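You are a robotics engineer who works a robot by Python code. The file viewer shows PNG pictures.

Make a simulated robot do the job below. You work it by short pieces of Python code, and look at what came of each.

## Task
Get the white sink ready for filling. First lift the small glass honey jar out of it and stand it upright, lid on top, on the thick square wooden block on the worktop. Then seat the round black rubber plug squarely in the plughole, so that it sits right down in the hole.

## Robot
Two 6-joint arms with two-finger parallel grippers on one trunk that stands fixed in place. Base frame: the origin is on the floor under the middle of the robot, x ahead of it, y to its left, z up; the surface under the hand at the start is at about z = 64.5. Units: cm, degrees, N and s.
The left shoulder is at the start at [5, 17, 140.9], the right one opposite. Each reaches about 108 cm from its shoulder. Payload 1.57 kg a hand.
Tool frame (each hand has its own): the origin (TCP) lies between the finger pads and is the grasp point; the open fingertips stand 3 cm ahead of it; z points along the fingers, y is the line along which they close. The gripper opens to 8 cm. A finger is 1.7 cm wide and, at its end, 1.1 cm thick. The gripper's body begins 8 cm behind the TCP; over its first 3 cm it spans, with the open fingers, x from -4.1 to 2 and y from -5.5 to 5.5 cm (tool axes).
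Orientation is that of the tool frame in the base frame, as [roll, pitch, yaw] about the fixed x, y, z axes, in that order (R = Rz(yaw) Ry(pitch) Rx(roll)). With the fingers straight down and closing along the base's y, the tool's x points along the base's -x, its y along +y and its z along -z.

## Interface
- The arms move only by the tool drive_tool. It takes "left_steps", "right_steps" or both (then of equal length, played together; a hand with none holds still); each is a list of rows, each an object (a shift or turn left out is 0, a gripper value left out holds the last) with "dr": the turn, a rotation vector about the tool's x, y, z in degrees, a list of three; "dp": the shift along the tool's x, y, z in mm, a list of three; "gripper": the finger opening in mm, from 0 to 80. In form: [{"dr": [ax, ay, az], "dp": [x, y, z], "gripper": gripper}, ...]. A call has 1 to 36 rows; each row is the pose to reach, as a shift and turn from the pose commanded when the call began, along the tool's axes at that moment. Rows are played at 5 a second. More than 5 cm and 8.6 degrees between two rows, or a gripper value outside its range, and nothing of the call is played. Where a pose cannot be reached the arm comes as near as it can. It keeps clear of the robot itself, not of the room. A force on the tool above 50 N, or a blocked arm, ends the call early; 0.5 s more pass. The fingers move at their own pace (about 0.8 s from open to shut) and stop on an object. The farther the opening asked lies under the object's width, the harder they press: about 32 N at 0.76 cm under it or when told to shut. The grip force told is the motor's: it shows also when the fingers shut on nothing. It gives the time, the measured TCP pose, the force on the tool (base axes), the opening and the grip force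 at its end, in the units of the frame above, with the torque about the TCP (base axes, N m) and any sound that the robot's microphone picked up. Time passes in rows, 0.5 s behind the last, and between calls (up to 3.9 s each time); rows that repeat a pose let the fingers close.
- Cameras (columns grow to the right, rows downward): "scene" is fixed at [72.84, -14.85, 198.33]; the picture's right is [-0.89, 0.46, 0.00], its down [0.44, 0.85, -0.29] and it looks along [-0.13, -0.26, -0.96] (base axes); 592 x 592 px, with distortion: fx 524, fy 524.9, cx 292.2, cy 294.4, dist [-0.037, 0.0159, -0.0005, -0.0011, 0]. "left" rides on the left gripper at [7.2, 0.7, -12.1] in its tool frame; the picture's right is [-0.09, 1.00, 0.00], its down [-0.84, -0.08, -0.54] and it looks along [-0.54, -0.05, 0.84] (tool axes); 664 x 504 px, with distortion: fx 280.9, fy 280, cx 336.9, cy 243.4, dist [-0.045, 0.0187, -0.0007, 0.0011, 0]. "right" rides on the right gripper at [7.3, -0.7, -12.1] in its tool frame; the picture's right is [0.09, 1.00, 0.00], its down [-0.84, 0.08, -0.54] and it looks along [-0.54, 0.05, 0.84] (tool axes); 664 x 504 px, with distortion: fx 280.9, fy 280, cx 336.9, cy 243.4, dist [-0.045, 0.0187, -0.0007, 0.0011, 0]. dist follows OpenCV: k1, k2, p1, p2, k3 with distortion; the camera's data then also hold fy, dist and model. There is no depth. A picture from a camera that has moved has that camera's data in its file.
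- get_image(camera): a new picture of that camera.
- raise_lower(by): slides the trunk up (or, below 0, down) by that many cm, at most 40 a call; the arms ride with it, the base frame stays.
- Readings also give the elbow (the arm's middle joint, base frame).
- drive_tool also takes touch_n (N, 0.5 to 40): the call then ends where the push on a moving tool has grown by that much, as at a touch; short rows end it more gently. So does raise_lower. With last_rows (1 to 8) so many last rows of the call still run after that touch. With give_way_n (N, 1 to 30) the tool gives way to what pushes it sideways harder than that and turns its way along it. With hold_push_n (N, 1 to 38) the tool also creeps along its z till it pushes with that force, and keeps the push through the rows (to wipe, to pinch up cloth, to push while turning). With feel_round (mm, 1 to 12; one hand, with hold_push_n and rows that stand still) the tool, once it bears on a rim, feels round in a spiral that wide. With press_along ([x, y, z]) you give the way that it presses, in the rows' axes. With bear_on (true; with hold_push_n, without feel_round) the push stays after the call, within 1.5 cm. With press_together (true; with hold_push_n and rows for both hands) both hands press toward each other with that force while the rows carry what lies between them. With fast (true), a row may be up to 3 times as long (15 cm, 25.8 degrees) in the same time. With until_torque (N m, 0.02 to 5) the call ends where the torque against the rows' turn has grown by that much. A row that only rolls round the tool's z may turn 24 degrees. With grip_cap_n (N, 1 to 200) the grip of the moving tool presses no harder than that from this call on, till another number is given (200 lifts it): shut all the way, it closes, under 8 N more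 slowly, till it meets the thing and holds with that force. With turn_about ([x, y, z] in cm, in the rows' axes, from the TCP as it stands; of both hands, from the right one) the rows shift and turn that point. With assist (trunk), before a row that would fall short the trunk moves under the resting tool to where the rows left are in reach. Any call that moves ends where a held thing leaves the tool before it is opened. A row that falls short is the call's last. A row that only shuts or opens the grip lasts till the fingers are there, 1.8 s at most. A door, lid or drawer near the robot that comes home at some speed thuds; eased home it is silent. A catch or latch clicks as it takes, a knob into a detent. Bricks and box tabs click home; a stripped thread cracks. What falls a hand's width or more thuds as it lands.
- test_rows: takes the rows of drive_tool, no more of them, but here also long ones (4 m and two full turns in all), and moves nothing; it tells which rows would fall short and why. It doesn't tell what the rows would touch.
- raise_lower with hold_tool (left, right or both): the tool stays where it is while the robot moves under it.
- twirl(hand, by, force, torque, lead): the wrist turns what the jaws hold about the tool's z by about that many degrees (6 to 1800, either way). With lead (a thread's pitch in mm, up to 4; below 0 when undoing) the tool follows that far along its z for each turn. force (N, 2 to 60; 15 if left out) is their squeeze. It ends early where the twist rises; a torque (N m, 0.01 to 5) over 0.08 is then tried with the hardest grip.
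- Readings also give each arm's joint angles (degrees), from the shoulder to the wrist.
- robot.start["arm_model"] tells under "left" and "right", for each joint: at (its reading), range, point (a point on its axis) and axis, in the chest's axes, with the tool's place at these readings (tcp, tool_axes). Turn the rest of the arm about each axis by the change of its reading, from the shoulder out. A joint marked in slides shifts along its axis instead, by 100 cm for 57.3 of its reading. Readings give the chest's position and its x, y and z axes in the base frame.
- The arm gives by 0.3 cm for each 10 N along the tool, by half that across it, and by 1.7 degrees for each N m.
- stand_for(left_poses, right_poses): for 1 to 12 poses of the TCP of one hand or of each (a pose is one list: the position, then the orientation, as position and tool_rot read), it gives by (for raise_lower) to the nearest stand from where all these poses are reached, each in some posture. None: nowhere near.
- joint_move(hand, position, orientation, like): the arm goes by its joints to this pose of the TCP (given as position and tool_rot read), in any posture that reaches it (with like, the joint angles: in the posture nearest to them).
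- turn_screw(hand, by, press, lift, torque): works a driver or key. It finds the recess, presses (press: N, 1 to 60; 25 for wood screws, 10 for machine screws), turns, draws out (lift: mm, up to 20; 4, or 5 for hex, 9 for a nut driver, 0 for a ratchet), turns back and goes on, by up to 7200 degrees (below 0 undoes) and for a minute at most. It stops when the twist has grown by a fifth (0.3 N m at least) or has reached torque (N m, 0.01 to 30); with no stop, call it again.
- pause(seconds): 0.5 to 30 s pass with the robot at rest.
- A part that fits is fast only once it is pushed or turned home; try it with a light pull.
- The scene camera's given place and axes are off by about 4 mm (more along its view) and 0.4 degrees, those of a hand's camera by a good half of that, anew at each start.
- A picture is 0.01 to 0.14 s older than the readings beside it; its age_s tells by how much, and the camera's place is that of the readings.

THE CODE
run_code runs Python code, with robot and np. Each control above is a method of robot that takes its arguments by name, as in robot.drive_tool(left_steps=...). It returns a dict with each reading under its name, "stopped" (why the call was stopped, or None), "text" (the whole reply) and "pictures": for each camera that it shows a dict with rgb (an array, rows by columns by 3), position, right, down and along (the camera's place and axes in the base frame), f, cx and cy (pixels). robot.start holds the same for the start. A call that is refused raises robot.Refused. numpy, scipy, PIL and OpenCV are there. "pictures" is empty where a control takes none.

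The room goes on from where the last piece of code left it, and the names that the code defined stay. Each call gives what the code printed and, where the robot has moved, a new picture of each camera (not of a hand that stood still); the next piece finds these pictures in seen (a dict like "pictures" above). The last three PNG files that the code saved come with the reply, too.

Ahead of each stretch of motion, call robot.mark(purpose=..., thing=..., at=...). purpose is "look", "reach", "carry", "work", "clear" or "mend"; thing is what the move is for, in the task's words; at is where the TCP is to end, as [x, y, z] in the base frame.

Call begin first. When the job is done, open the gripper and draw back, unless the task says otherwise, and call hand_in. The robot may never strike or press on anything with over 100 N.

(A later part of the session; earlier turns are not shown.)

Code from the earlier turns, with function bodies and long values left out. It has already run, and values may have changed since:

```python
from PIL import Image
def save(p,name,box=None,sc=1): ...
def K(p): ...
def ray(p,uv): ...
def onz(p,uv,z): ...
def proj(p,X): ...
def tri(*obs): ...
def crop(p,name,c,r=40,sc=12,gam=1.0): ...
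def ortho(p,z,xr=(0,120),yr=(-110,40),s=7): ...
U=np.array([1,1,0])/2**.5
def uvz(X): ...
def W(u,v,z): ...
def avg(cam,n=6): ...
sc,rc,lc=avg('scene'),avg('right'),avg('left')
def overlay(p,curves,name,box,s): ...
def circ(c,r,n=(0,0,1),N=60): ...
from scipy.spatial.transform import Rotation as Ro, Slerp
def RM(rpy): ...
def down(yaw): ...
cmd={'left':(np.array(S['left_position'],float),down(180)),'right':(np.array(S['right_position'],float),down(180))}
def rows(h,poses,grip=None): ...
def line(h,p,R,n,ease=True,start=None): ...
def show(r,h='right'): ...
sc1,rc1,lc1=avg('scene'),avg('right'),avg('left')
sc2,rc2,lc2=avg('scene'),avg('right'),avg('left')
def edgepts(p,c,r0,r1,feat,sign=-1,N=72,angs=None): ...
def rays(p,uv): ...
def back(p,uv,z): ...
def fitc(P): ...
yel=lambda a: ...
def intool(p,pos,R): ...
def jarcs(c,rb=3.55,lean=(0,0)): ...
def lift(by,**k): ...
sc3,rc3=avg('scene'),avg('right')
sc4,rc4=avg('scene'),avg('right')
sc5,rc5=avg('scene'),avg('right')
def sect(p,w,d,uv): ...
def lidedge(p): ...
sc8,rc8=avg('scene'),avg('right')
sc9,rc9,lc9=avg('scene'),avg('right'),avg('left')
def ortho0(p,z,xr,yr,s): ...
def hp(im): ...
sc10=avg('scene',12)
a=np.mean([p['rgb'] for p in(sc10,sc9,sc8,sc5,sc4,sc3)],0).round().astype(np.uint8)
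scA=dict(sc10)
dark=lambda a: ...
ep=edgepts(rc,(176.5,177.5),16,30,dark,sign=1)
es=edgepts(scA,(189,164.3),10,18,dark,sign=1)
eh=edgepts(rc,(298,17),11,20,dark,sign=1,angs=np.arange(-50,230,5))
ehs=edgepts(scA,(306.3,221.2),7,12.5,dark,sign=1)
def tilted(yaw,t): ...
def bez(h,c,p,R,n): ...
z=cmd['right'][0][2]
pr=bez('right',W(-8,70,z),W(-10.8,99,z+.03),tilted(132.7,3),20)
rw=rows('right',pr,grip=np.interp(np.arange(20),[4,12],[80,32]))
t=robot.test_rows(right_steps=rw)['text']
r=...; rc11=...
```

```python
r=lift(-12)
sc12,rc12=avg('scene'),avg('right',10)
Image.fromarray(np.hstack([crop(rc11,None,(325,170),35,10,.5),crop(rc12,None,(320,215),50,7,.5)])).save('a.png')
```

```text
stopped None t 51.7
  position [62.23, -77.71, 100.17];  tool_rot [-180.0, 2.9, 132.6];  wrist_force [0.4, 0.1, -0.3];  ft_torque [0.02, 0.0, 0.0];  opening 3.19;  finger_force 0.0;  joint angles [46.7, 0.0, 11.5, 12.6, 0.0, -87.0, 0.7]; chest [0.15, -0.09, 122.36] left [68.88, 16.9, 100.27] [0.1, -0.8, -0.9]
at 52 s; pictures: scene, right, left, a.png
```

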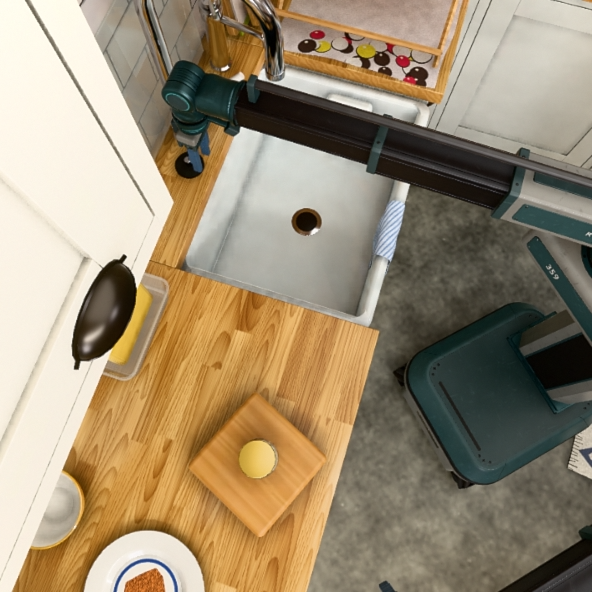

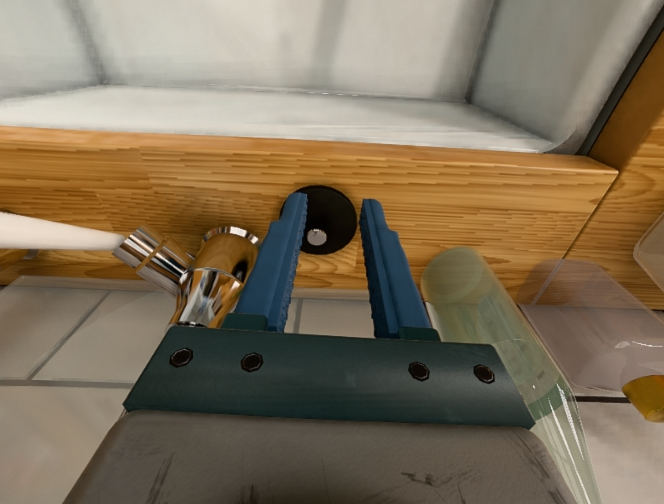

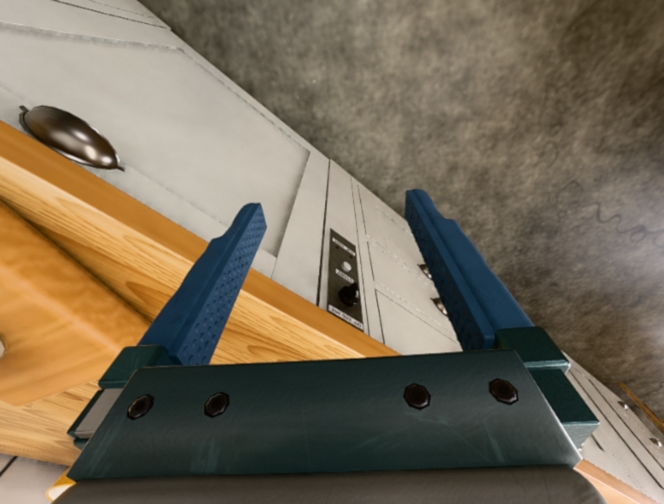

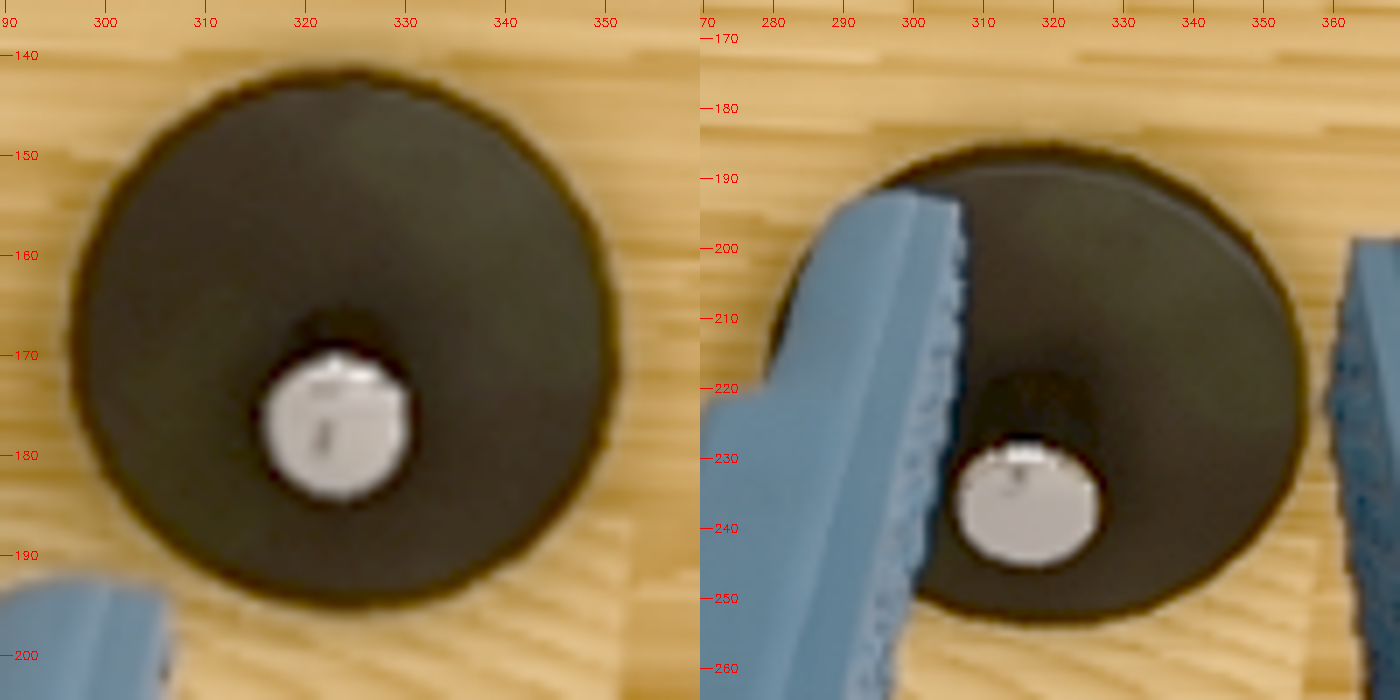

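```python
k0=edgepts(rc,(169.3,184.3),3,9,dark);k11=edgepts(rc11,(323,177),4,10,dark);k12=edgepts(rc12,(316.4,236.7),6,12,dark)
f11=edgepts(rc11,(323.7,168.4),22,32,dark,sign=1);f12=edgepts(rc12,(318,220),29,41,dark,sign=1,angs=np.arange(-125,118,4))
for z in(93,93.5,94,94.5): print('knob',z,[fitc(back(p,e_,z)) for p,e_ in[(rc,k0),(rc11,k11),(rc12,k12)]])
for z in(91,91.5,92,92.5): print('flange',z,[fitc(back(p,e_,z)) for p,e_ in[(rc,ep),(rc11,f11),(rc12,f12)]])
for z in np.arange(90,92.1,.25):
    a=[hp(ortho0(p,z,(69,74),(-74,-69.5),15)) for p in(rc11,rc12)]
    print(z,round(np.corrcoef(a[0].ravel(),a[1].ravel())[0,1],2),end='; ')
print(tri((rc11,(535,133)),(rc12,(619,172)),(rc,(316,257)),(rc1,(148,174))))
print('stem',uvz(tri((rc11,(245,222)),(rc12,(200,326)),(rc,(62,177)))[0]))
```

```text
knob 93 [array([ 65.2 , -82.18,   0.81]), array([ 64.76, -82.11,   0.79]), array([ 64.87, -82.21,   0.81])]
knob 93.5 [array([ 64.99, -81.88,   0.8 ]), array([ 64.63, -81.95,   0.78]), array([ 64.64, -81.94,   0.79])]
knob 94 [array([ 64.77, -81.58,   0.79]), array([ 64.49, -81.79,   0.77]), array([ 64.42, -81.68,   0.77])]
knob 94.5 [array([ 64.55, -81.29,   0.78]), array([ 64.36, -81.64,   0.75]), array([ 64.2 , -81.42,   0.75])]
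flange 91 [array([ 65.09, -82.04,   3.52]), array([ 64.7 , -82.05,   3.45]), array([ 64.69, -82.16,   3.56])]
flange 91.5 [array([ 64.88, -81.75,   3.47]), array([ 64.57, -81.9 ,   3.4 ]), array([ 64.49, -81.92,   3.47])]
flange 92 [array([ 64.68, -81.47,   3.43]), array([ 64.45, -81.75,   3.34]), array([ 64.3 , -81.68,   3.39])]
flange 92.5 [array([ 64.47, -81.19,   3.38]), array([ 64.32, -81.61,   3.29]), array([ 64.1 , -81.45,   3.3 ])]
90.0 0.45; 90.25 0.65; 90.5 0.83; 90.75 0.95; 91.0 0.99; 91.25 0.92; 91.5 0.77; 91.75 0.58; 92.0 0.39; (array([ 78.26, -60.58,  89.98]), [0.16, 0.07, 0.04, 0.12])
stem [-19.04 105.45 101.63]
at 52 s; pictures: none, as the robot has not moved
```

```python
def bestz(pa,pb,c,h=1.5,zs=np.arange(88.5,93,.1)):
    cc=[np.corrcoef(*[hp(ortho0(p,z,(c[0]-h,c[0]+h),(c[1]-h,c[1]+h),20)).ravel() for p in(pa,pb)])[0,1] for z in zs]
    return round(zs[np.argmax(cc)],2),round(max(cc),2)
for u,v in[(-12,99.3),(-18,100),(-5,100.5),(0,101),(6,102),(-4,108)]: print(u,v,bestz(rc11,rc12,W(u,v,0),1.0),bestz(rc,rc12,W(u,v,0),1.0))
for nm,a,b in[('far edge',(324,195.4),(317,254)),('near sil',(324,141.3),(317,185)),('near rim',(324,142.7),(317,188.2)),('knob foot',(323.3,165),(316.6,216.8)),('knob far',(323,184.5),(316.4,245.6)),('knob near',(323,169.6),(316.4,227.7))]:
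    print(nm,uvz(tri((rc11,a),(rc12,b))[0]))
g=rc12['rgb'].astype(float).mean(2)[175:265,272:362]
Image.fromarray(np.clip(g*6,0,255).astype(np.uint8)).resize((900,900),Image.BICUBIC).save('a.png')
Image.fromarray(np.hstack([crop(rc,None,(298,25),25,14,.6),crop(scA,None,(306,221),25,14,.6)])).save('b.png')
```

```text
-12 99.3 (np.float64(91.0), np.float64(0.99)) (np.float64(92.1), np.float64(0.93))
-18 100 (np.float64(90.9), np.float64(0.99)) (np.float64(92.1), np.float64(0.98))
-5 100.5 (np.float64(90.9), np.float64(0.99)) (np.float64(92.3), np.float64(0.9))
0 101 (np.float64(91.0), np.float64(0.99)) (np.float64(89.0), np.float64(0.07))
6 102 (np.float64(91.0), np.float64(0.98)) (np.float64(91.9), np.float64(0.61))
-4 108 (np.float64(91.1), np.float64(0.22)) (np.float64(92.5), np.float64(0.24))
far edge [-12.21 106.81  91.7 ]
near sil [-12.35 100.25  91.12]
near rim [-12.32 100.23  91.79]
knob foot [-12.33 102.86  91.69]
knob far [-12.24 104.57  93.43]
knob near [-12.25 102.66  93.68]
at 52 s; pictures: a.png, b.png
```

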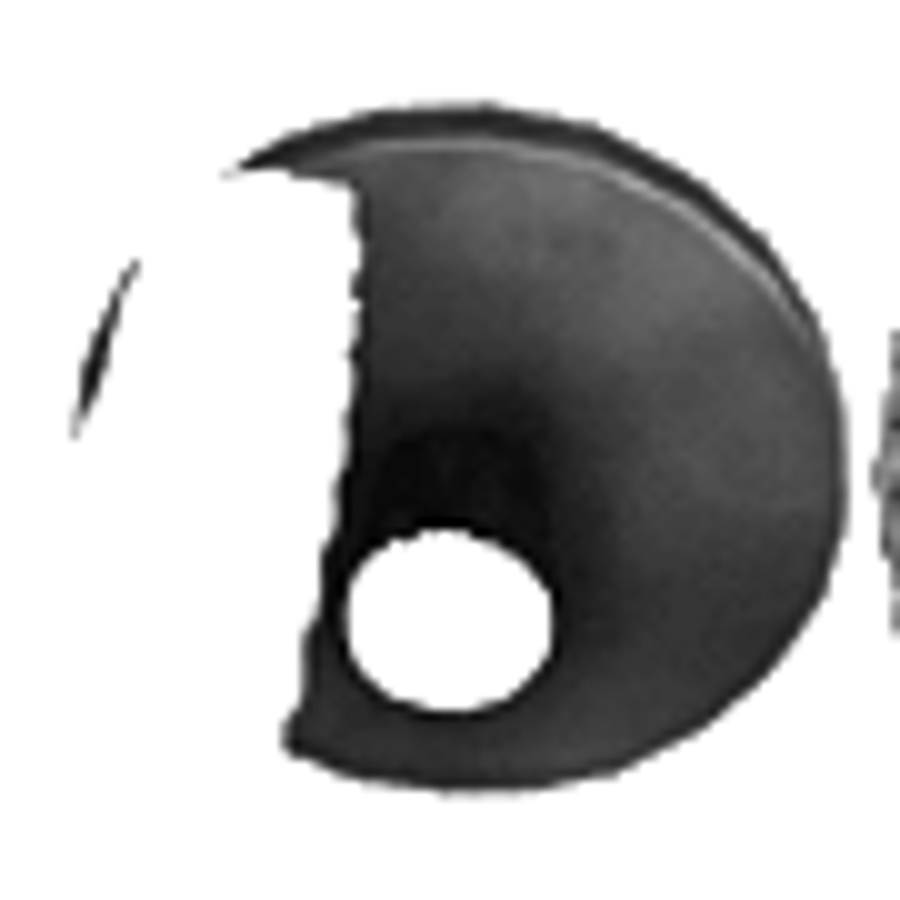

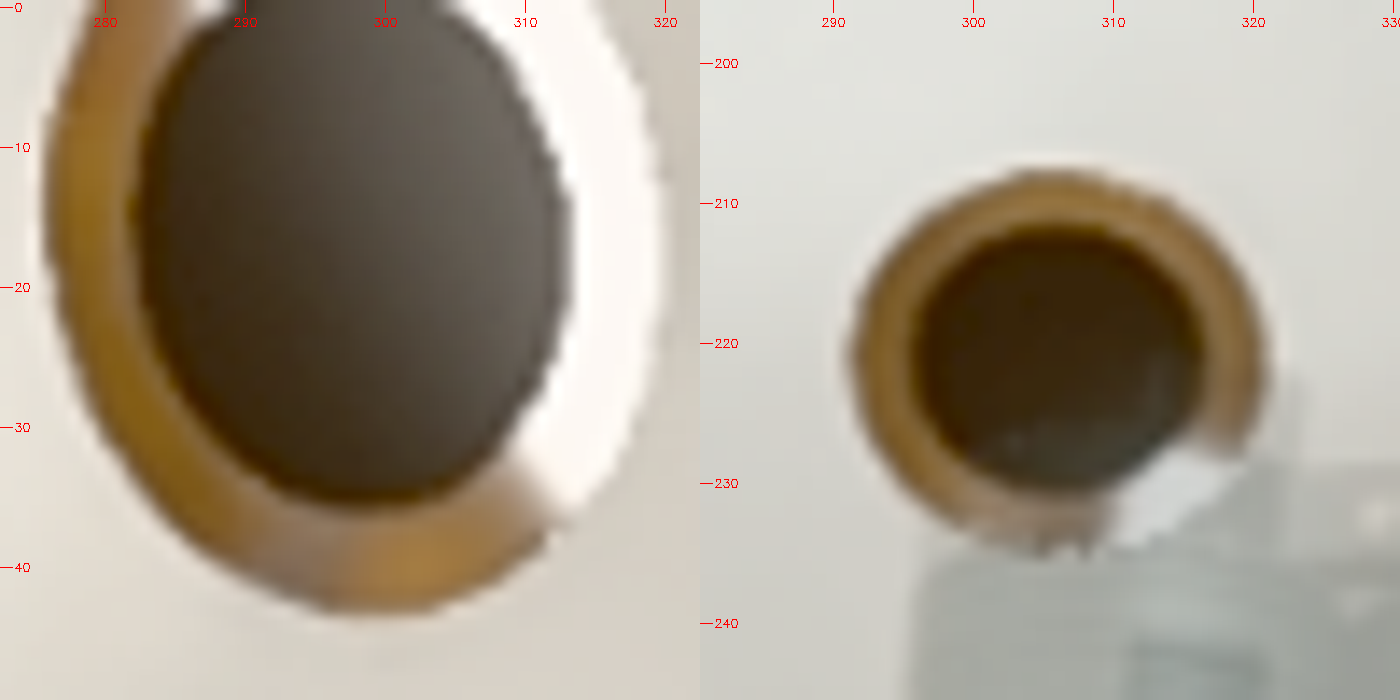

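```python
Rg=tilted(132.6,3)
cmd['right']=(np.array(r['right_position']),Rg)
tip=np.array([64.63,-81.94,0]); tgt=tip-2.3*Rg.apply([0,0,1]); tgt[2]=cmd['right'][0][2]; print(tgt)
robot.mark(purpose='reach',thing='round black rubber plug',at=[tgt[0],tgt[1],95.0])
pr=line('right',tgt,Rg,4)
r=robot.drive_tool(right_steps=rows('right',pr));cmd['right']=pr[-1];show(r)
sc13,rc13=avg('scene'),avg('right',10)
crop(rc13,'a.png',(335,185),55,9,.5)
```

```text
[ 64.54852261 -81.85139401 100.17      ]
stopped None t 52.8
  position [64.69, -81.74, 100.18];  tool_rot [-180.0, 2.8, 132.7];  wrist_force [-0.4, 0.3, -0.2];  ft_torque [-0.04, 0.06, -0.01];  opening 3.19;  finger_force 0.1;  joint angles [47.4, 0.0, 13.2, 13.6, 0.0, -87.1, -0.1]; chest [0.17, -0.1, 122.35] left [68.9, 16.88, 100.25] [-0.3, 0.5, 0.2]
at 53 s; pictures: scene, right, a.png
```

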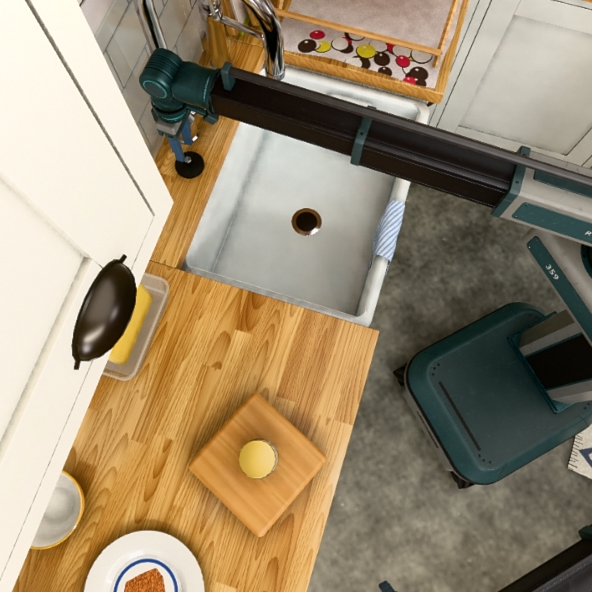

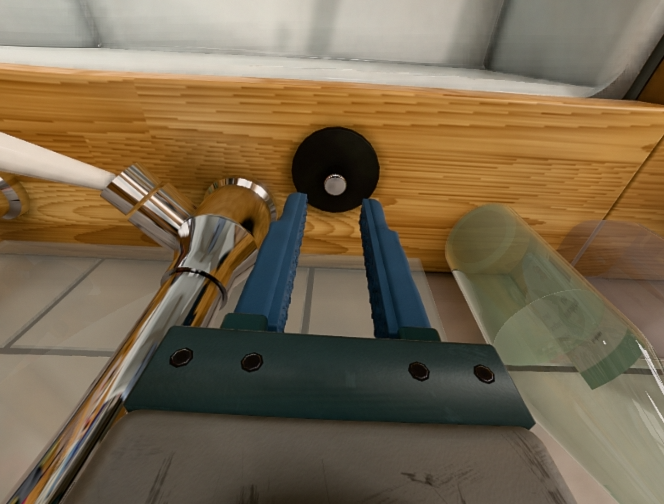

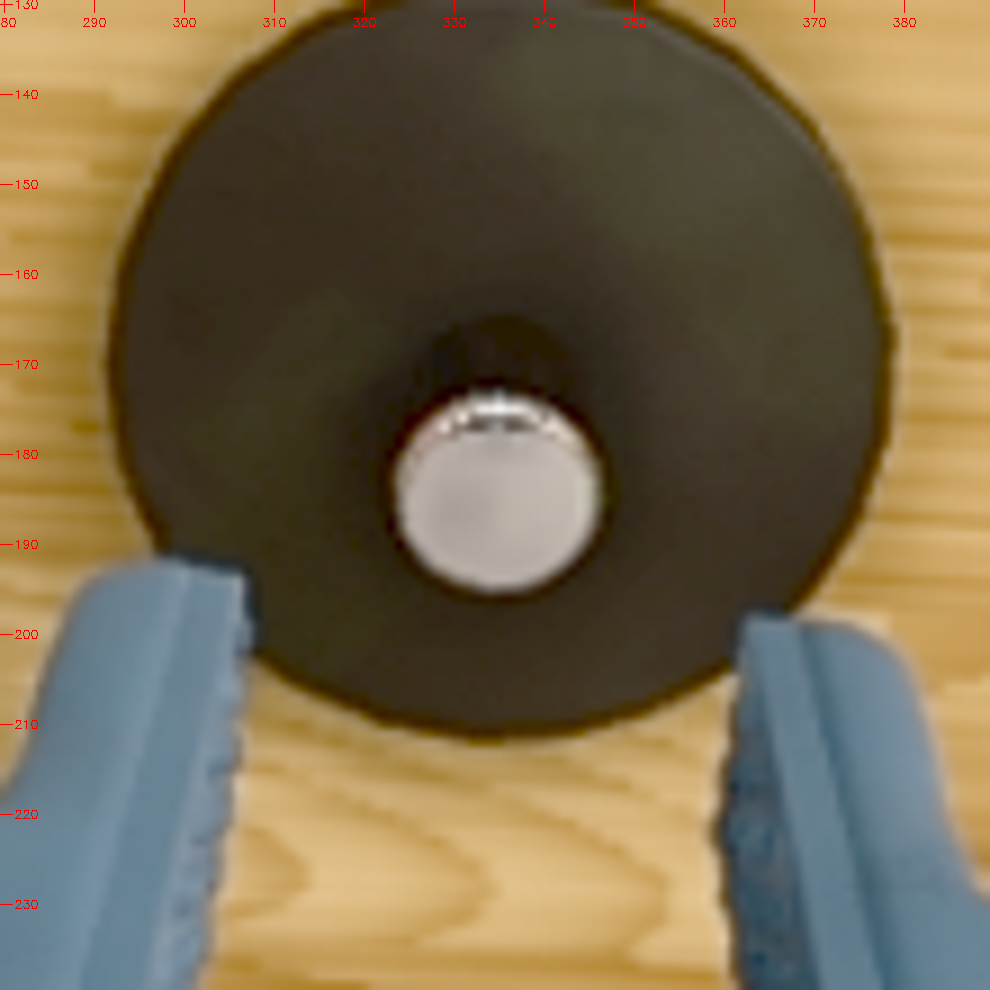

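```python
k13=edgepts(rc13,(334.8,184.3),7,14,dark)
for z in(93,93.5,94,94.5): print('knob',z,[fitc(back(p,e_,z)) for p,e_ in[(rc11,k11),(rc12,k12),(rc13,k13)]])
for u,v in[(-12,99.3),(-5,100.5),(0,101)]: print(u,v,bestz(rc13,rc12,W(u,v,0),1.0),bestz(rc,rc13,W(u,v,0),1.0))
print('stem ring',uvz(tri((rc13,(196,284)),(rc,(64,177)))[0]))
```

```text
knob 93 [array([ 64.76, -82.11,   0.79]), array([ 64.87, -82.21,   0.81]), array([ 64.9 , -82.32,   0.8 ])]
knob 93.5 [array([ 64.63, -81.95,   0.78]), array([ 64.64, -81.94,   0.79]), array([ 64.74, -82.16,   0.77])]
knob 94 [array([ 64.49, -81.79,   0.77]), array([ 64.42, -81.68,   0.77]), array([ 64.58, -82.01,   0.75])]
knob 94.5 [array([ 64.36, -81.64,   0.75]), array([ 64.2 , -81.42,   0.75]), array([ 64.42, -81.86,   0.73])]
-12 99.3 (np.float64(89.8), np.float64(0.93)) (np.float64(90.8), np.float64(0.84))
-5 100.5 (np.float64(89.7), np.float64(0.99)) (np.float64(90.7), np.float64(0.94))
0 101 (np.float64(89.7), np.float64(0.99)) (np.float64(88.7), np.float64(0.15))
stem ring [-18.8  105.44 102.34]
at 53 s; pictures: none, as the robot has not moved
```

```python
r=lift(-5.3,touch_n=4)
sc14,rc14=avg('scene'),avg('right',10)
T=np.array(r['right_position']);R=RM(r['right_tool_rot'])
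cs=[T+R.apply([[.85,s*1.6,-1],[.85,s*1.6,3],[-.85,s*1.6,3],[-.85,s*1.6,-1]]) for s in(1,-1)]
overlay(rc14,cs,'a.png',(260,140,410,290),7)
```

```text
stopped None t 56.8
  position [64.74, -81.84, 94.87];  tool_rot [180.0, 2.8, 132.6];  wrist_force [-0.2, -0.6, -0.6];  ft_torque [0.0, 0.01, -0.02];  opening 3.19;  finger_force 0.1;  joint angles [47.4, 0.0, 13.2, 13.6, 0.0, -87.1, -0.1]; chest [0.07, -0.14, 116.93] left [68.81, 16.75, 94.85] [0.1, 0.3, 0.2]
at 57 s; pictures: scene, right, left, a.png
```

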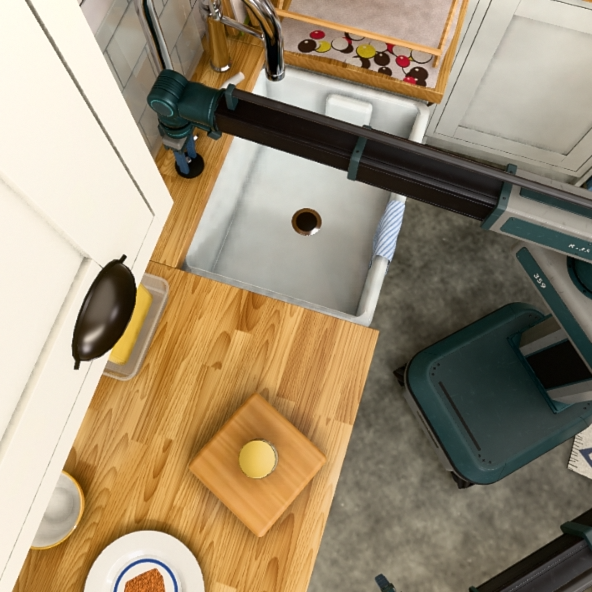

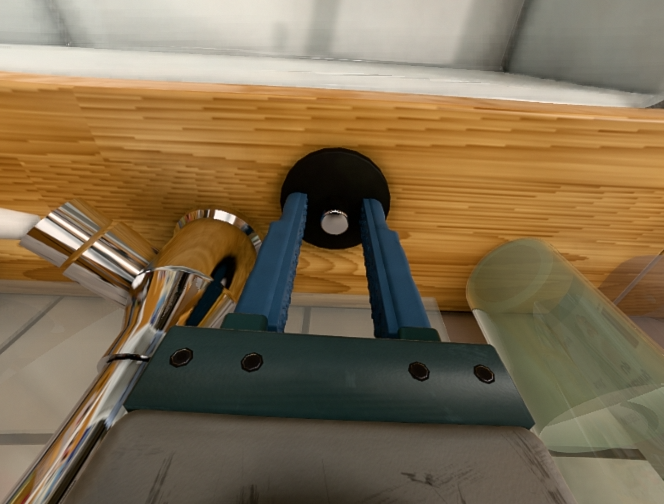

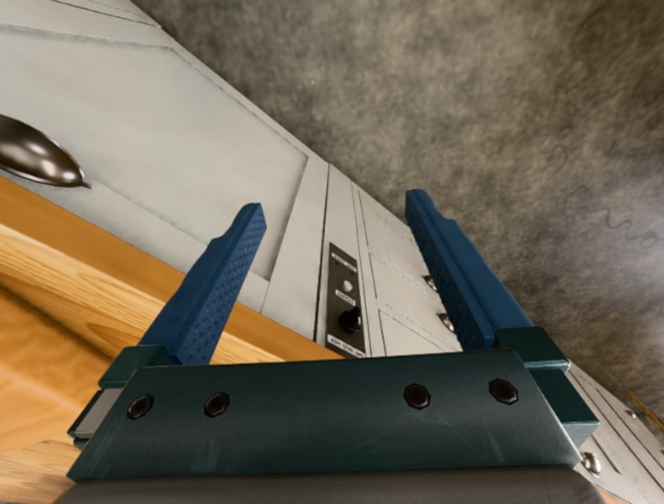

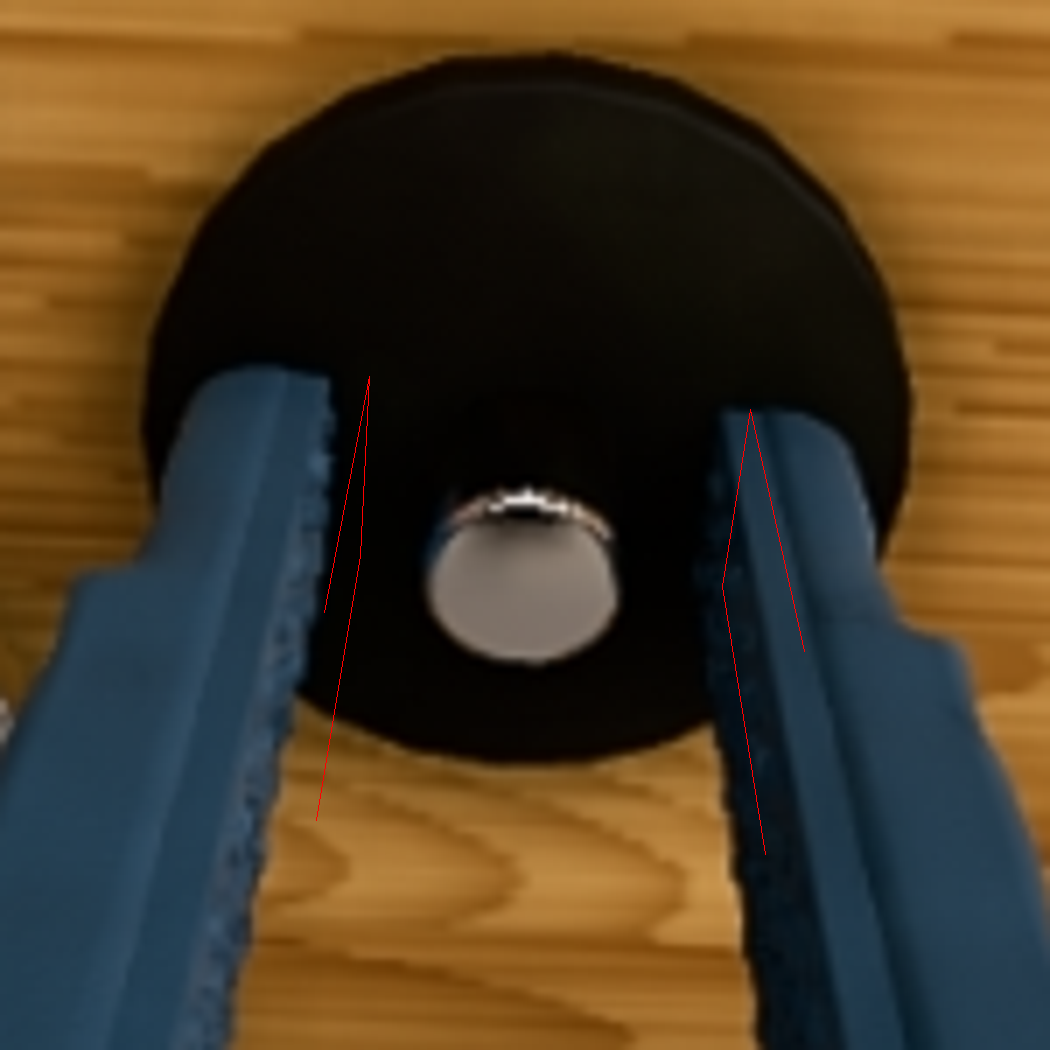

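```python
print(rc13['position'],rc14['position'],rc13['along'],rc14['along'])
def cam(p,T,R):
    q=dict(p);q['position']=np.array(T)+R.apply(mount['position'])
    for k in('right','down','along'):q[k]=R.apply(mount[k])
    return q
ms=[intool(p,T_,RM(R_)) for p,T_,R_ in[(rc,[55.83,-58.99,118.72],[180,-.1,180]),(rc1,[52.12,-47.45,118.73],[179.9,0,-135]),(rc2,[52.1,-47.44,90.72],[179.9,.1,-135]),(rc3,[52.43,-46.31,79.74],[179.9,.1,-135]),(rc4,[52.4,-46.25,72.2],[179.9,0,-135]),(rc11,[62.3,-77.78,112.2],[180,2.9,132.6]),(rc12,[62.23,-77.71,100.17],[180,2.9,132.6]),(rc13,[64.69,-81.74,100.18],[180,2.8,132.7]),(rc14,[64.74,-81.84,94.87],[180,2.8,132.6])]]
print(np.round([m['position'] for m in ms],2))
mount={k:np.mean([m[k] for m in ms],0) for k in('position','right','down','along')};print(mount)
R14=RM([180,2.8,132.65])
c13=cam(rc13,[64.7,-81.8,100.17],R14);c14=cam(rc14,[64.7,-81.8,94.87],R14)
k14=edgepts(rc14,(334.3,223),9,17,dark,angs=np.arange(-10,195,5));k13=edgepts(rc13,(334.8,184.8),7,14,dark,angs=np.arange(-10,195,5))
for z in(92,92.5,93,93.5): print('knob',z,fitc(back(c13,k13,z)),fitc(back(c14,k14,z)))
f13=edgepts(rc13,(335,169),38,49,dark,sign=1,angs=np.r_[np.arange(-205,35,4),np.arange(60,125,4)]);f14=edgepts(rc14,(334.5,198),44,60,dark,sign=1,angs=np.r_[np.arange(-188,15,4),np.arange(65,120,4)])
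for z in(90,90.5,91,91.5): print('fl',z,fitc(back(c13,f13,z)),fitc(back(c14,f14,z)))
for u,v in[(-12,99.3),(-5,100.5),(0,101),(-20,100)]: print(u,v,bestz(c13,c14,W(u,v,0),1.0))
```

```text
[ 58.87 -76.55 111.91] [ 58.81 -76.53 106.81] [ 0.4304 -0.3935 -0.8123] [ 0.4293 -0.3921 -0.8137]
[[  7.11  -0.59 -12.14]
 [  7.16  -0.48 -12.19]
 [  7.21  -0.49 -12.29]
 [  7.12  -0.56 -12.23]
 [  7.18  -0.74 -12.2 ]
 [  7.37  -0.56 -12.17]
 [  7.41  -0.58 -12.25]
 [  7.18  -0.76 -12.1 ]
 [  7.33  -0.77 -12.31]]
{'position': array([  7.22872707,  -0.61309701, -12.20924805]), 'right': array([ 9.20897353e-02,  9.95742505e-01, -2.32053893e-06]), 'down': array([-0.83675988,  0.07736998, -0.54209081]), 'along': array([-0.53978199,  0.04994625,  0.84033501])}
knob 92 [ 65.33 -82.57   0.82] [ 65.48 -82.66   0.82]
knob 92.5 [ 65.17 -82.41   0.8 ] [ 65.26 -82.45   0.79]
knob 93 [ 65.01 -82.26   0.78] [ 65.04 -82.24   0.77]
knob 93.5 [ 64.85 -82.11   0.76] [ 64.81 -82.03   0.74]
fl 90 [ 65.22 -82.46   3.63] [ 65.3  -82.48   3.71]
fl 90.5 [ 65.07 -82.32   3.55] [ 65.11 -82.3    3.6 ]
fl 91 [ 64.93 -82.19   3.46] [ 64.92 -82.12   3.49]
fl 91.5 [ 64.79 -82.05   3.38] [ 64.73 -81.94   3.38]
-12 99.3 (np.float64(89.4), np.float64(0.98))
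-5 100.5 (np.float64(89.7), np.float64(0.99))
0 101 (np.float64(89.6), np.float64(0.99))
-20 100 (np.float64(89.6), np.float64(0.99))
at 57 s; pictures: none, as the robot has not moved
```

```python
r=lift(-0.45,touch_n=4)
r=robot.drive_tool(right_steps=[{'dp':[-3.5,0,0.18],'gripper':24},{'dp':[-3.5,0,0.18],'gripper':0}]);show(r)
sc15,rc15=avg('scene'),avg('right',10);r15=r
crop(rc15,'a.png',(335,205),70,7,.5)
```

```text
stopped the force on the tool changed by as much as was asked; the commanded pose is now the measured one t 57.7
  position [64.74, -81.85, 94.82];  tool_rot [180.0, 2.9, 132.6];  wrist_force [0.0, -0.3, 0.7];  ft_torque [0.01, 0.03, 0.01];  opening 3.19;  finger_force 0.0;  joint angles [47.4, 0.0, 13.2, 13.6, 0.0, -87.1, -0.1]; chest [0.14, -0.2, 116.91] left [68.86, 16.82, 94.89] [-0.4, 0.6, -0.2]
stopped None t 59.2
  position [64.89, -82.23, 94.9];  tool_rot [-179.9, 2.6, 132.5];  wrist_force [-0.8, 0.5, 2.2];  ft_torque [0.01, 0.1, -0.03];  opening 1.46;  finger_force 31.9;  joint angles [47.4, 0.0, 13.5, 13.6, -0.1, -87.3, 0.0]; chest [0.13, -0.2, 116.91] left [68.86, 16.83, 94.9] [0.6, 0.1, -0.1]
at 59 s; pictures: scene, right, a.png
```

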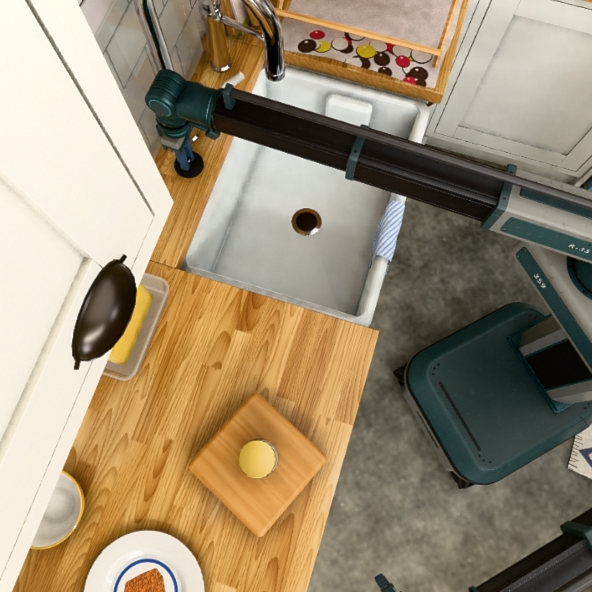

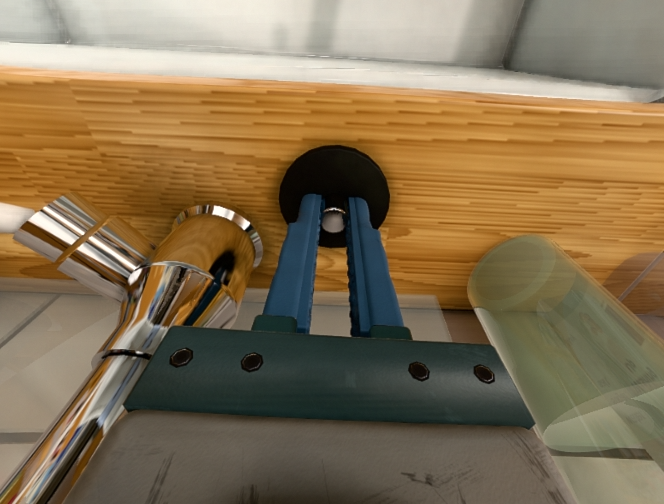

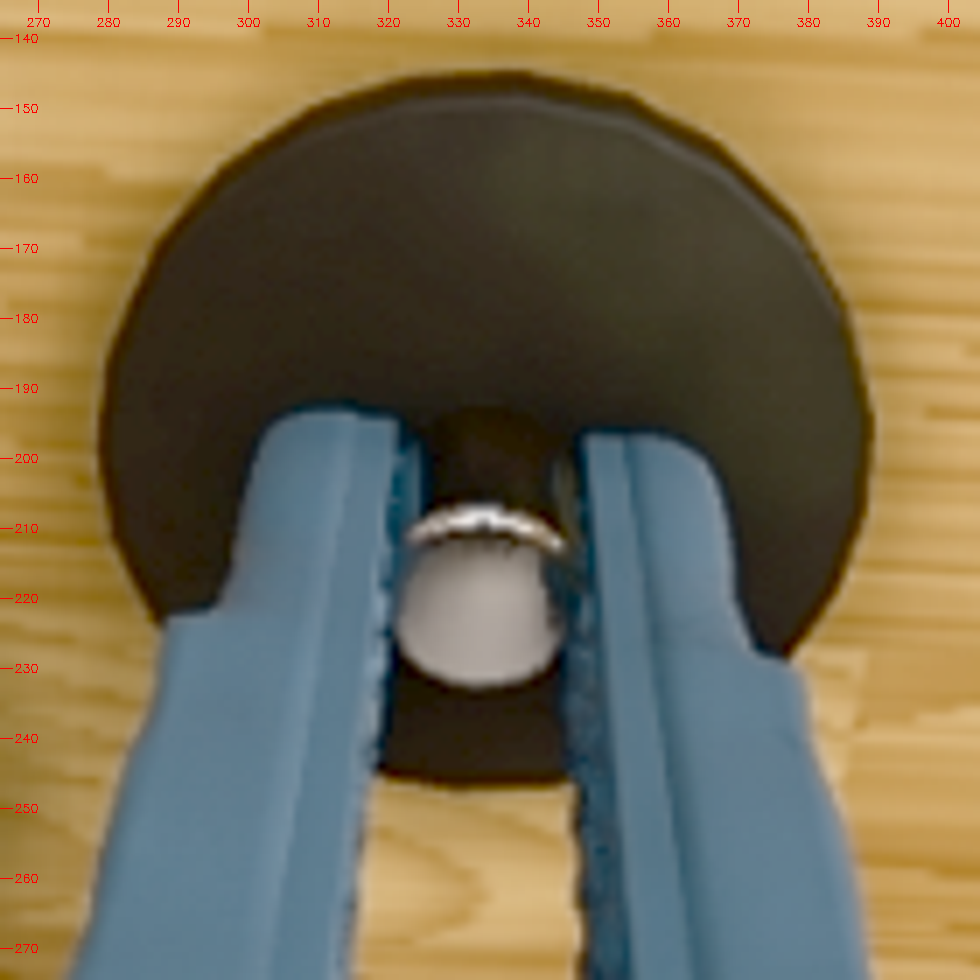

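```python
robot.mark(purpose='carry',thing='round black rubber plug',at=[41.5,-67.5,68.5])
def plugpix(p):
    e_=edgepts(p,(334,196),42,62,dark,sign=1,angs=np.arange(-188,15,4)); return fitc(e_)
print(plugpix(rc15))
r=lift(2.5)
rc16=avg('right',3);print(plugpix(rc16))
if r['stopped'] is None and np.abs(plugpix(rc16)-plugpix(rc15)).max()<2:
    cmd['right']=(np.array(r['right_position']),RM(r['right_tool_rot']));z=r['right_position'][2]
    pr=bez('right',W(-7,77,z),[41.5,-67.5,z],tilted(125.9,2.7),13)
    rw=rows('right',pr);t=robot.test_rows(right_steps=rw)['text'];print(t)
    if 'every row' in t:
        r=robot.drive_tool(right_steps=rw);cmd['right']=pr[-1];show(r)
        sc17,rc17=avg('scene'),avg('right');r17=r;print(plugpix(rc17))
```

```text
[333.81 199.7   55.58]
stopped None t 60.2
  position [64.85, -82.21, 97.33];  tool_rot [-179.9, 2.8, 132.6];  wrist_force [0.7, -0.1, 0.0];  ft_torque [-0.03, 0.0, -0.01];  opening 1.46;  finger_force 32.0;  joint angles [47.4, 0.0, 13.5, 13.6, 0.0, -87.1, -0.1]; chest [0.26, -0.21, 119.47] left [68.91, 16.82, 97.51] [0.4, 0.4, 0.7]
[333.81 199.67  55.57]
every row is in reach
stopped None t 63.2
  position [41.62, -67.5, 97.29];  tool_rot [179.9, 2.9, 126.2];  wrist_force [0.4, 0.5, -1.4];  ft_torque [0.0, -0.01, -0.01];  opening 1.46;  finger_force 32.2;  joint angles [54.1, 0.0, 5.9, 6.1, 0.2, -87.0, -0.2]; chest [0.07, -0.12, 119.52] left [68.9, 16.85, 97.54] [1.0, 0.4, 0.3]
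[333.82 199.67  55.49]
at 63 s; pictures: scene, right, left
```

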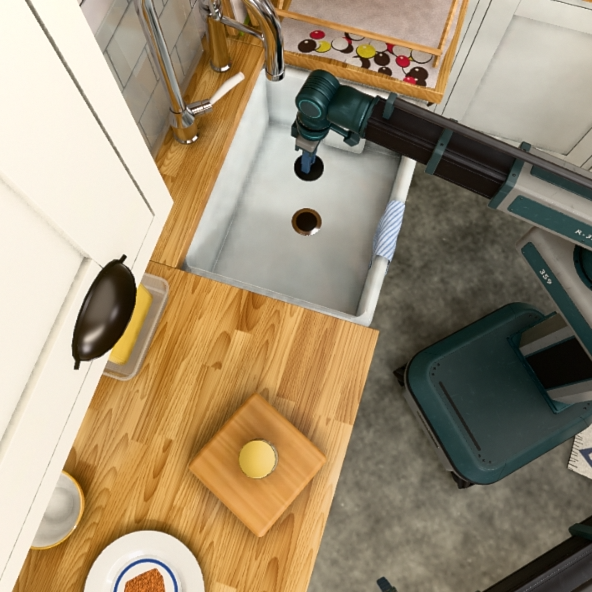

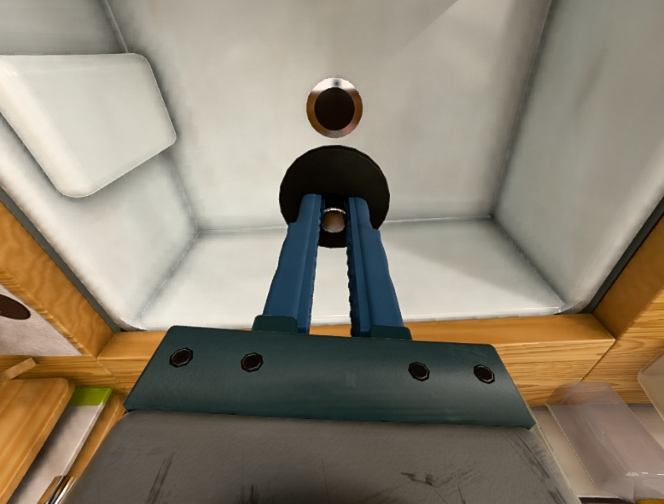

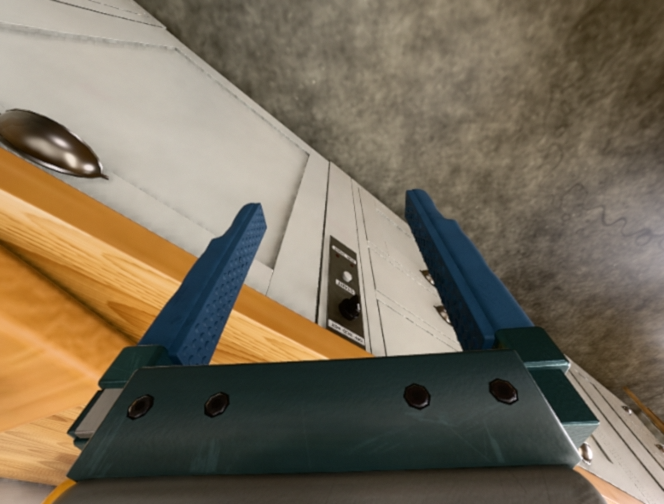

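```python
r=lift(-22.5)
sc18,rc18=avg('scene'),avg('right',10);r18=r;print(plugpix(rc18))
Image.fromarray(np.hstack([crop(rc17,None,(334,108),40,9,.5),crop(rc18,None,(334,180),72,5,.5)])).save('a.png')
```

```text
stopped None t 66.3
  position [41.64, -67.34, 74.94];  tool_rot [-180.0, 2.9, 126.2];  wrist_force [-0.3, 0.2, -0.1];  ft_torque [0.03, 0.03, 0.0];  opening 1.46;  finger_force 32.0;  joint angles [54.1, 0.0, 5.9, 6.1, 0.1, -87.0, -0.2]; chest [0.08, -0.1, 96.98] left [68.89, 16.77, 74.9] [-0.2, -0.3, -0.3]
[333.82 199.47  55.51]
at 66 s; pictures: scene, right, left, a.png
```

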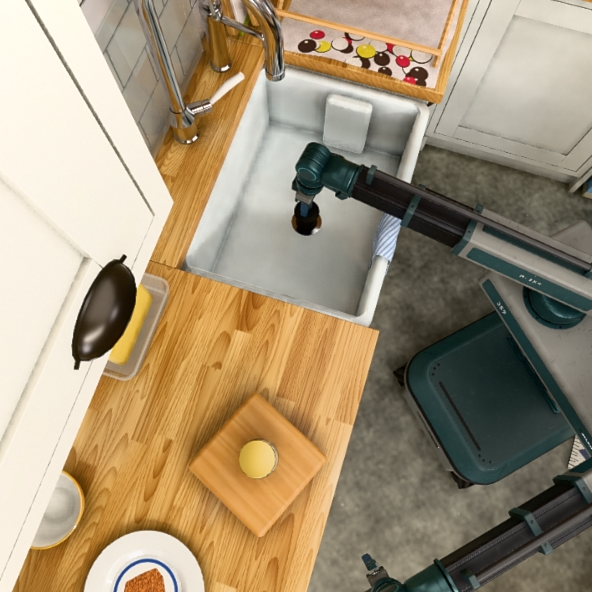

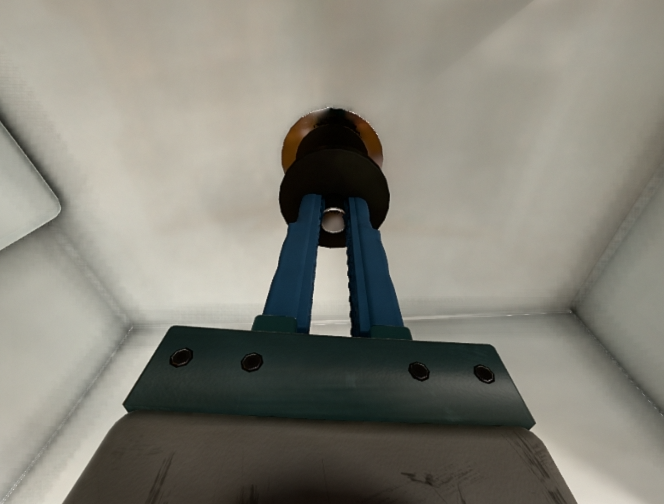

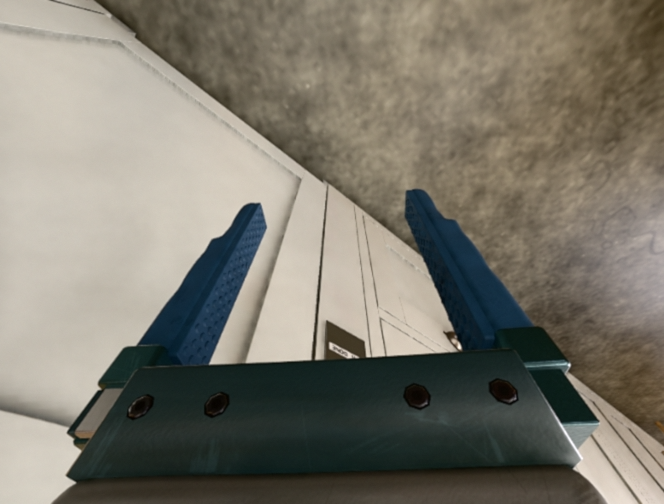

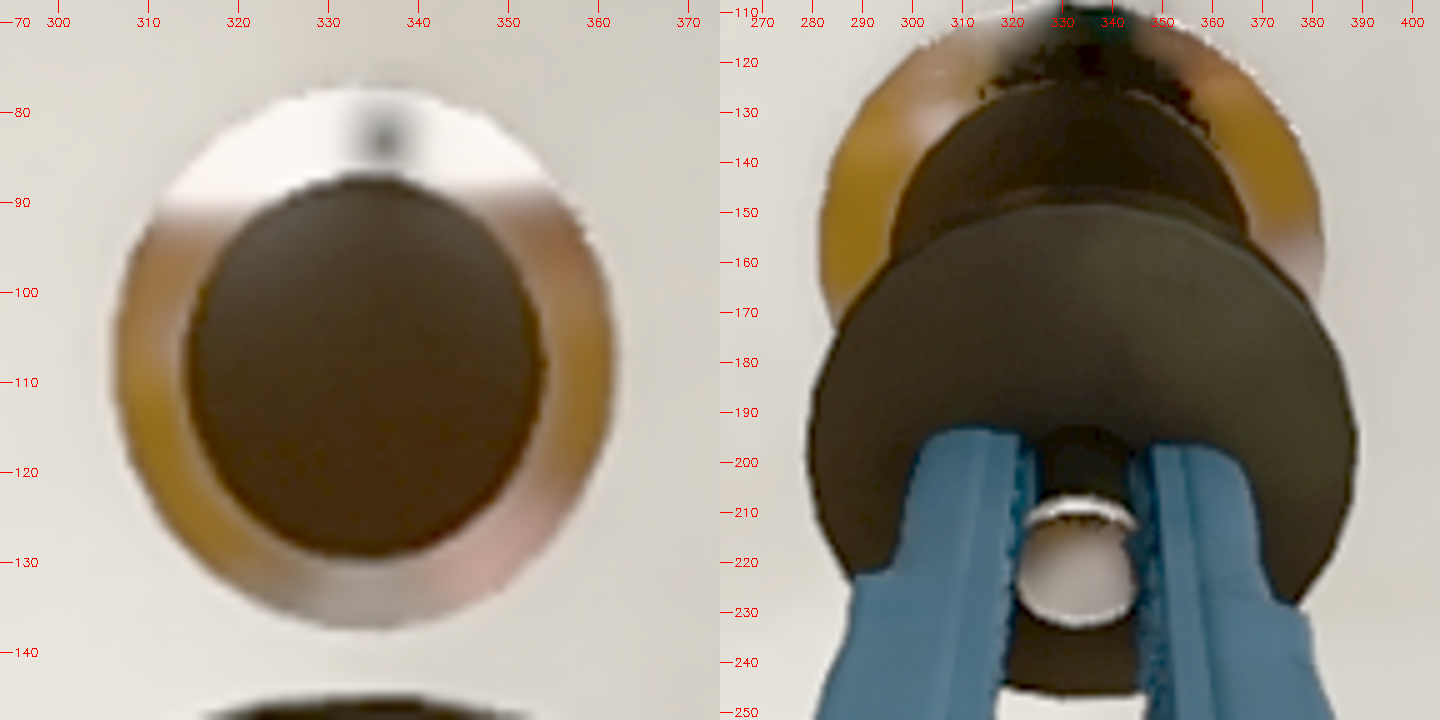

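```python
R18=RM([179.95,2.9,126.2]);T18=np.array([41.62,-67.42,74.87])
c17=cam(rc17,T18+[0,0,22.5],R18);c18=cam(rc18,T18,R18)
print(rc17['position'],c17['position'],rc18['position'])
h17=edgepts(rc17,(334,108),16,25,dark,sign=1)
h18=edgepts(rc18,(331.5,159),30,41,dark,sign=1,angs=np.r_[np.arange(-178,-120,3),np.arange(-40,-8,3)])
o17=edgepts(rc17,(334,107.5),25,33,dark,sign=1,angs=np.r_[np.arange(-30,30,4),np.arange(110,210,4)])
o18=edgepts(rc18,(332,157),44,56,dark,sign=1,angs=np.r_[np.arange(-195,-8,3)])
for z in(63.5,64,64.5,65): print(z,'inner',fitc(back(c17,h17,z)),fitc(back(c18,h18,z)),'outer',fitc(back(c17,o17,z)),fitc(back(c18,o18,z)))
ps=edgepts(rc18,(334,197),44,60,dark,sign=1,angs=np.r_[np.arange(155,190,3),np.arange(-5,32,3),np.arange(80,106,3)])
pn=edgepts(rc18,(334,199),47,52,dark,sign=-1,angs=np.arange(-115,-60,4))
kk=edgepts(rc15,(333,221),9,14,dark,angs=np.arange(40,170,5))
for dz in(2.9,3.15,3.4): print(dz,fitc(back(c18,ps,T18[2]-dz)),fitc(back(c18,np.vstack([ps,pn]),T18[2]-dz)),fitc(back(c18,kk,T18[2]-dz+1.8)))
```

```text
[ 36.41 -61.52 109.33] [ 36.48799569 -61.46412683 109.19735082] [ 36.32 -61.33  86.86]
63.5 inner [ 41.32 -67.87   3.01] [ 41.53 -67.98   3.06] outer [ 41.31 -67.85   4.22] [ 41.56 -68.     4.28]
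64 inner [ 41.27 -67.8    2.98] [ 41.42 -67.84   3.  ] outer [ 41.25 -67.78   4.17] [ 41.45 -67.86   4.19]
64.5 inner [ 41.22 -67.73   2.95] [ 41.31 -67.69   2.93] outer [ 41.2  -67.71   4.12] [ 41.34 -67.72   4.1 ]
65 inner [ 41.16 -67.66   2.92] [ 41.2  -67.55   2.87] outer [ 41.15 -67.64   4.08] [ 41.23 -67.58   4.  ]
2.9 [ 41.41 -67.39   3.23] [ 41.41 -67.39   3.23] [ 41.5  -67.5    0.69]
3.15 [ 41.49 -67.49   3.28] [ 41.5  -67.49   3.28] [ 41.6  -67.62   0.7 ]
3.4 [ 41.58 -67.59   3.34] [ 41.58 -67.59   3.34] [ 41.69 -67.73   0.71]
at 66 s; pictures: none, as the robot has not moved
```

```python
dp=R18.inv().apply([-0.2,-0.2,0])*10;print(dp)
r=robot.drive_tool(right_steps=[{'dp':dp.round(2).tolist()}]);show(r)
rc19=avg('right',8);c19=cam(rc19,T18,R18)
h19=edgepts(rc19,(334,158),30,41,dark,sign=1,angs=np.r_[np.arange(-178,-120,3),np.arange(-40,-8,3)]);o19=edgepts(rc19,(334,156),44,56,dark,sign=1,angs=np.r_[np.arange(-190,-8,3)])
print(fitc(back(c19,h19,64.4)),fitc(back(c19,o19,64.4)))
if np.hypot(*(fitc(back(c19,h19,64.4))[:2]-[41.52,-67.52]))<.15:
    r=lift(-7.2,touch_n=5)
    sc20,rc20=avg('scene'),avg('right',10);r20=r;print(plugpix(rc20))
    crop(rc20,'a.png',(334,195),80,7,.5)
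```

```text
[-0.43215514 -2.79515     0.01945281]
stopped None t 66.8
  position [41.31, -67.51, 74.81];  tool_rot [179.9, 3.0, 126.1];  wrist_force [-0.3, -0.5, 0.2];  ft_torque [0.01, 0.01, 0.03];  opening 1.46;  finger_force 32.4;  joint angles [54.4, 0.0, 5.9, 6.1, 0.1, -87.0, -0.5]; chest [0.08, -0.11, 96.93] left [68.9, 16.76, 74.85] [-0.3, 0.2, 0.3]
[ 41.54 -67.55   2.95] [ 41.6  -67.6    4.14]
stopped the force on the tool changed by as much as was asked; the commanded pose is now the measured one t 71.4
  position [41.31, -67.55, 68.45];  tool_rot [180.0, 2.9, 126.2];  wrist_force [0.0, -0.2, 0.0];  ft_torque [-0.01, -0.03, -0.01];  opening 1.46;  finger_force 31.9;  joint angles [54.4, 0.0, 6.0, 6.1, 0.1, -87.0, -0.5]; chest [0.05, -0.12, 90.56] left [68.82, 16.85, 68.42] [-0.9, 0.9, -0.5]
[333.82 196.86  55.14]
at 73 s; pictures: scene, right, left, a.png
```

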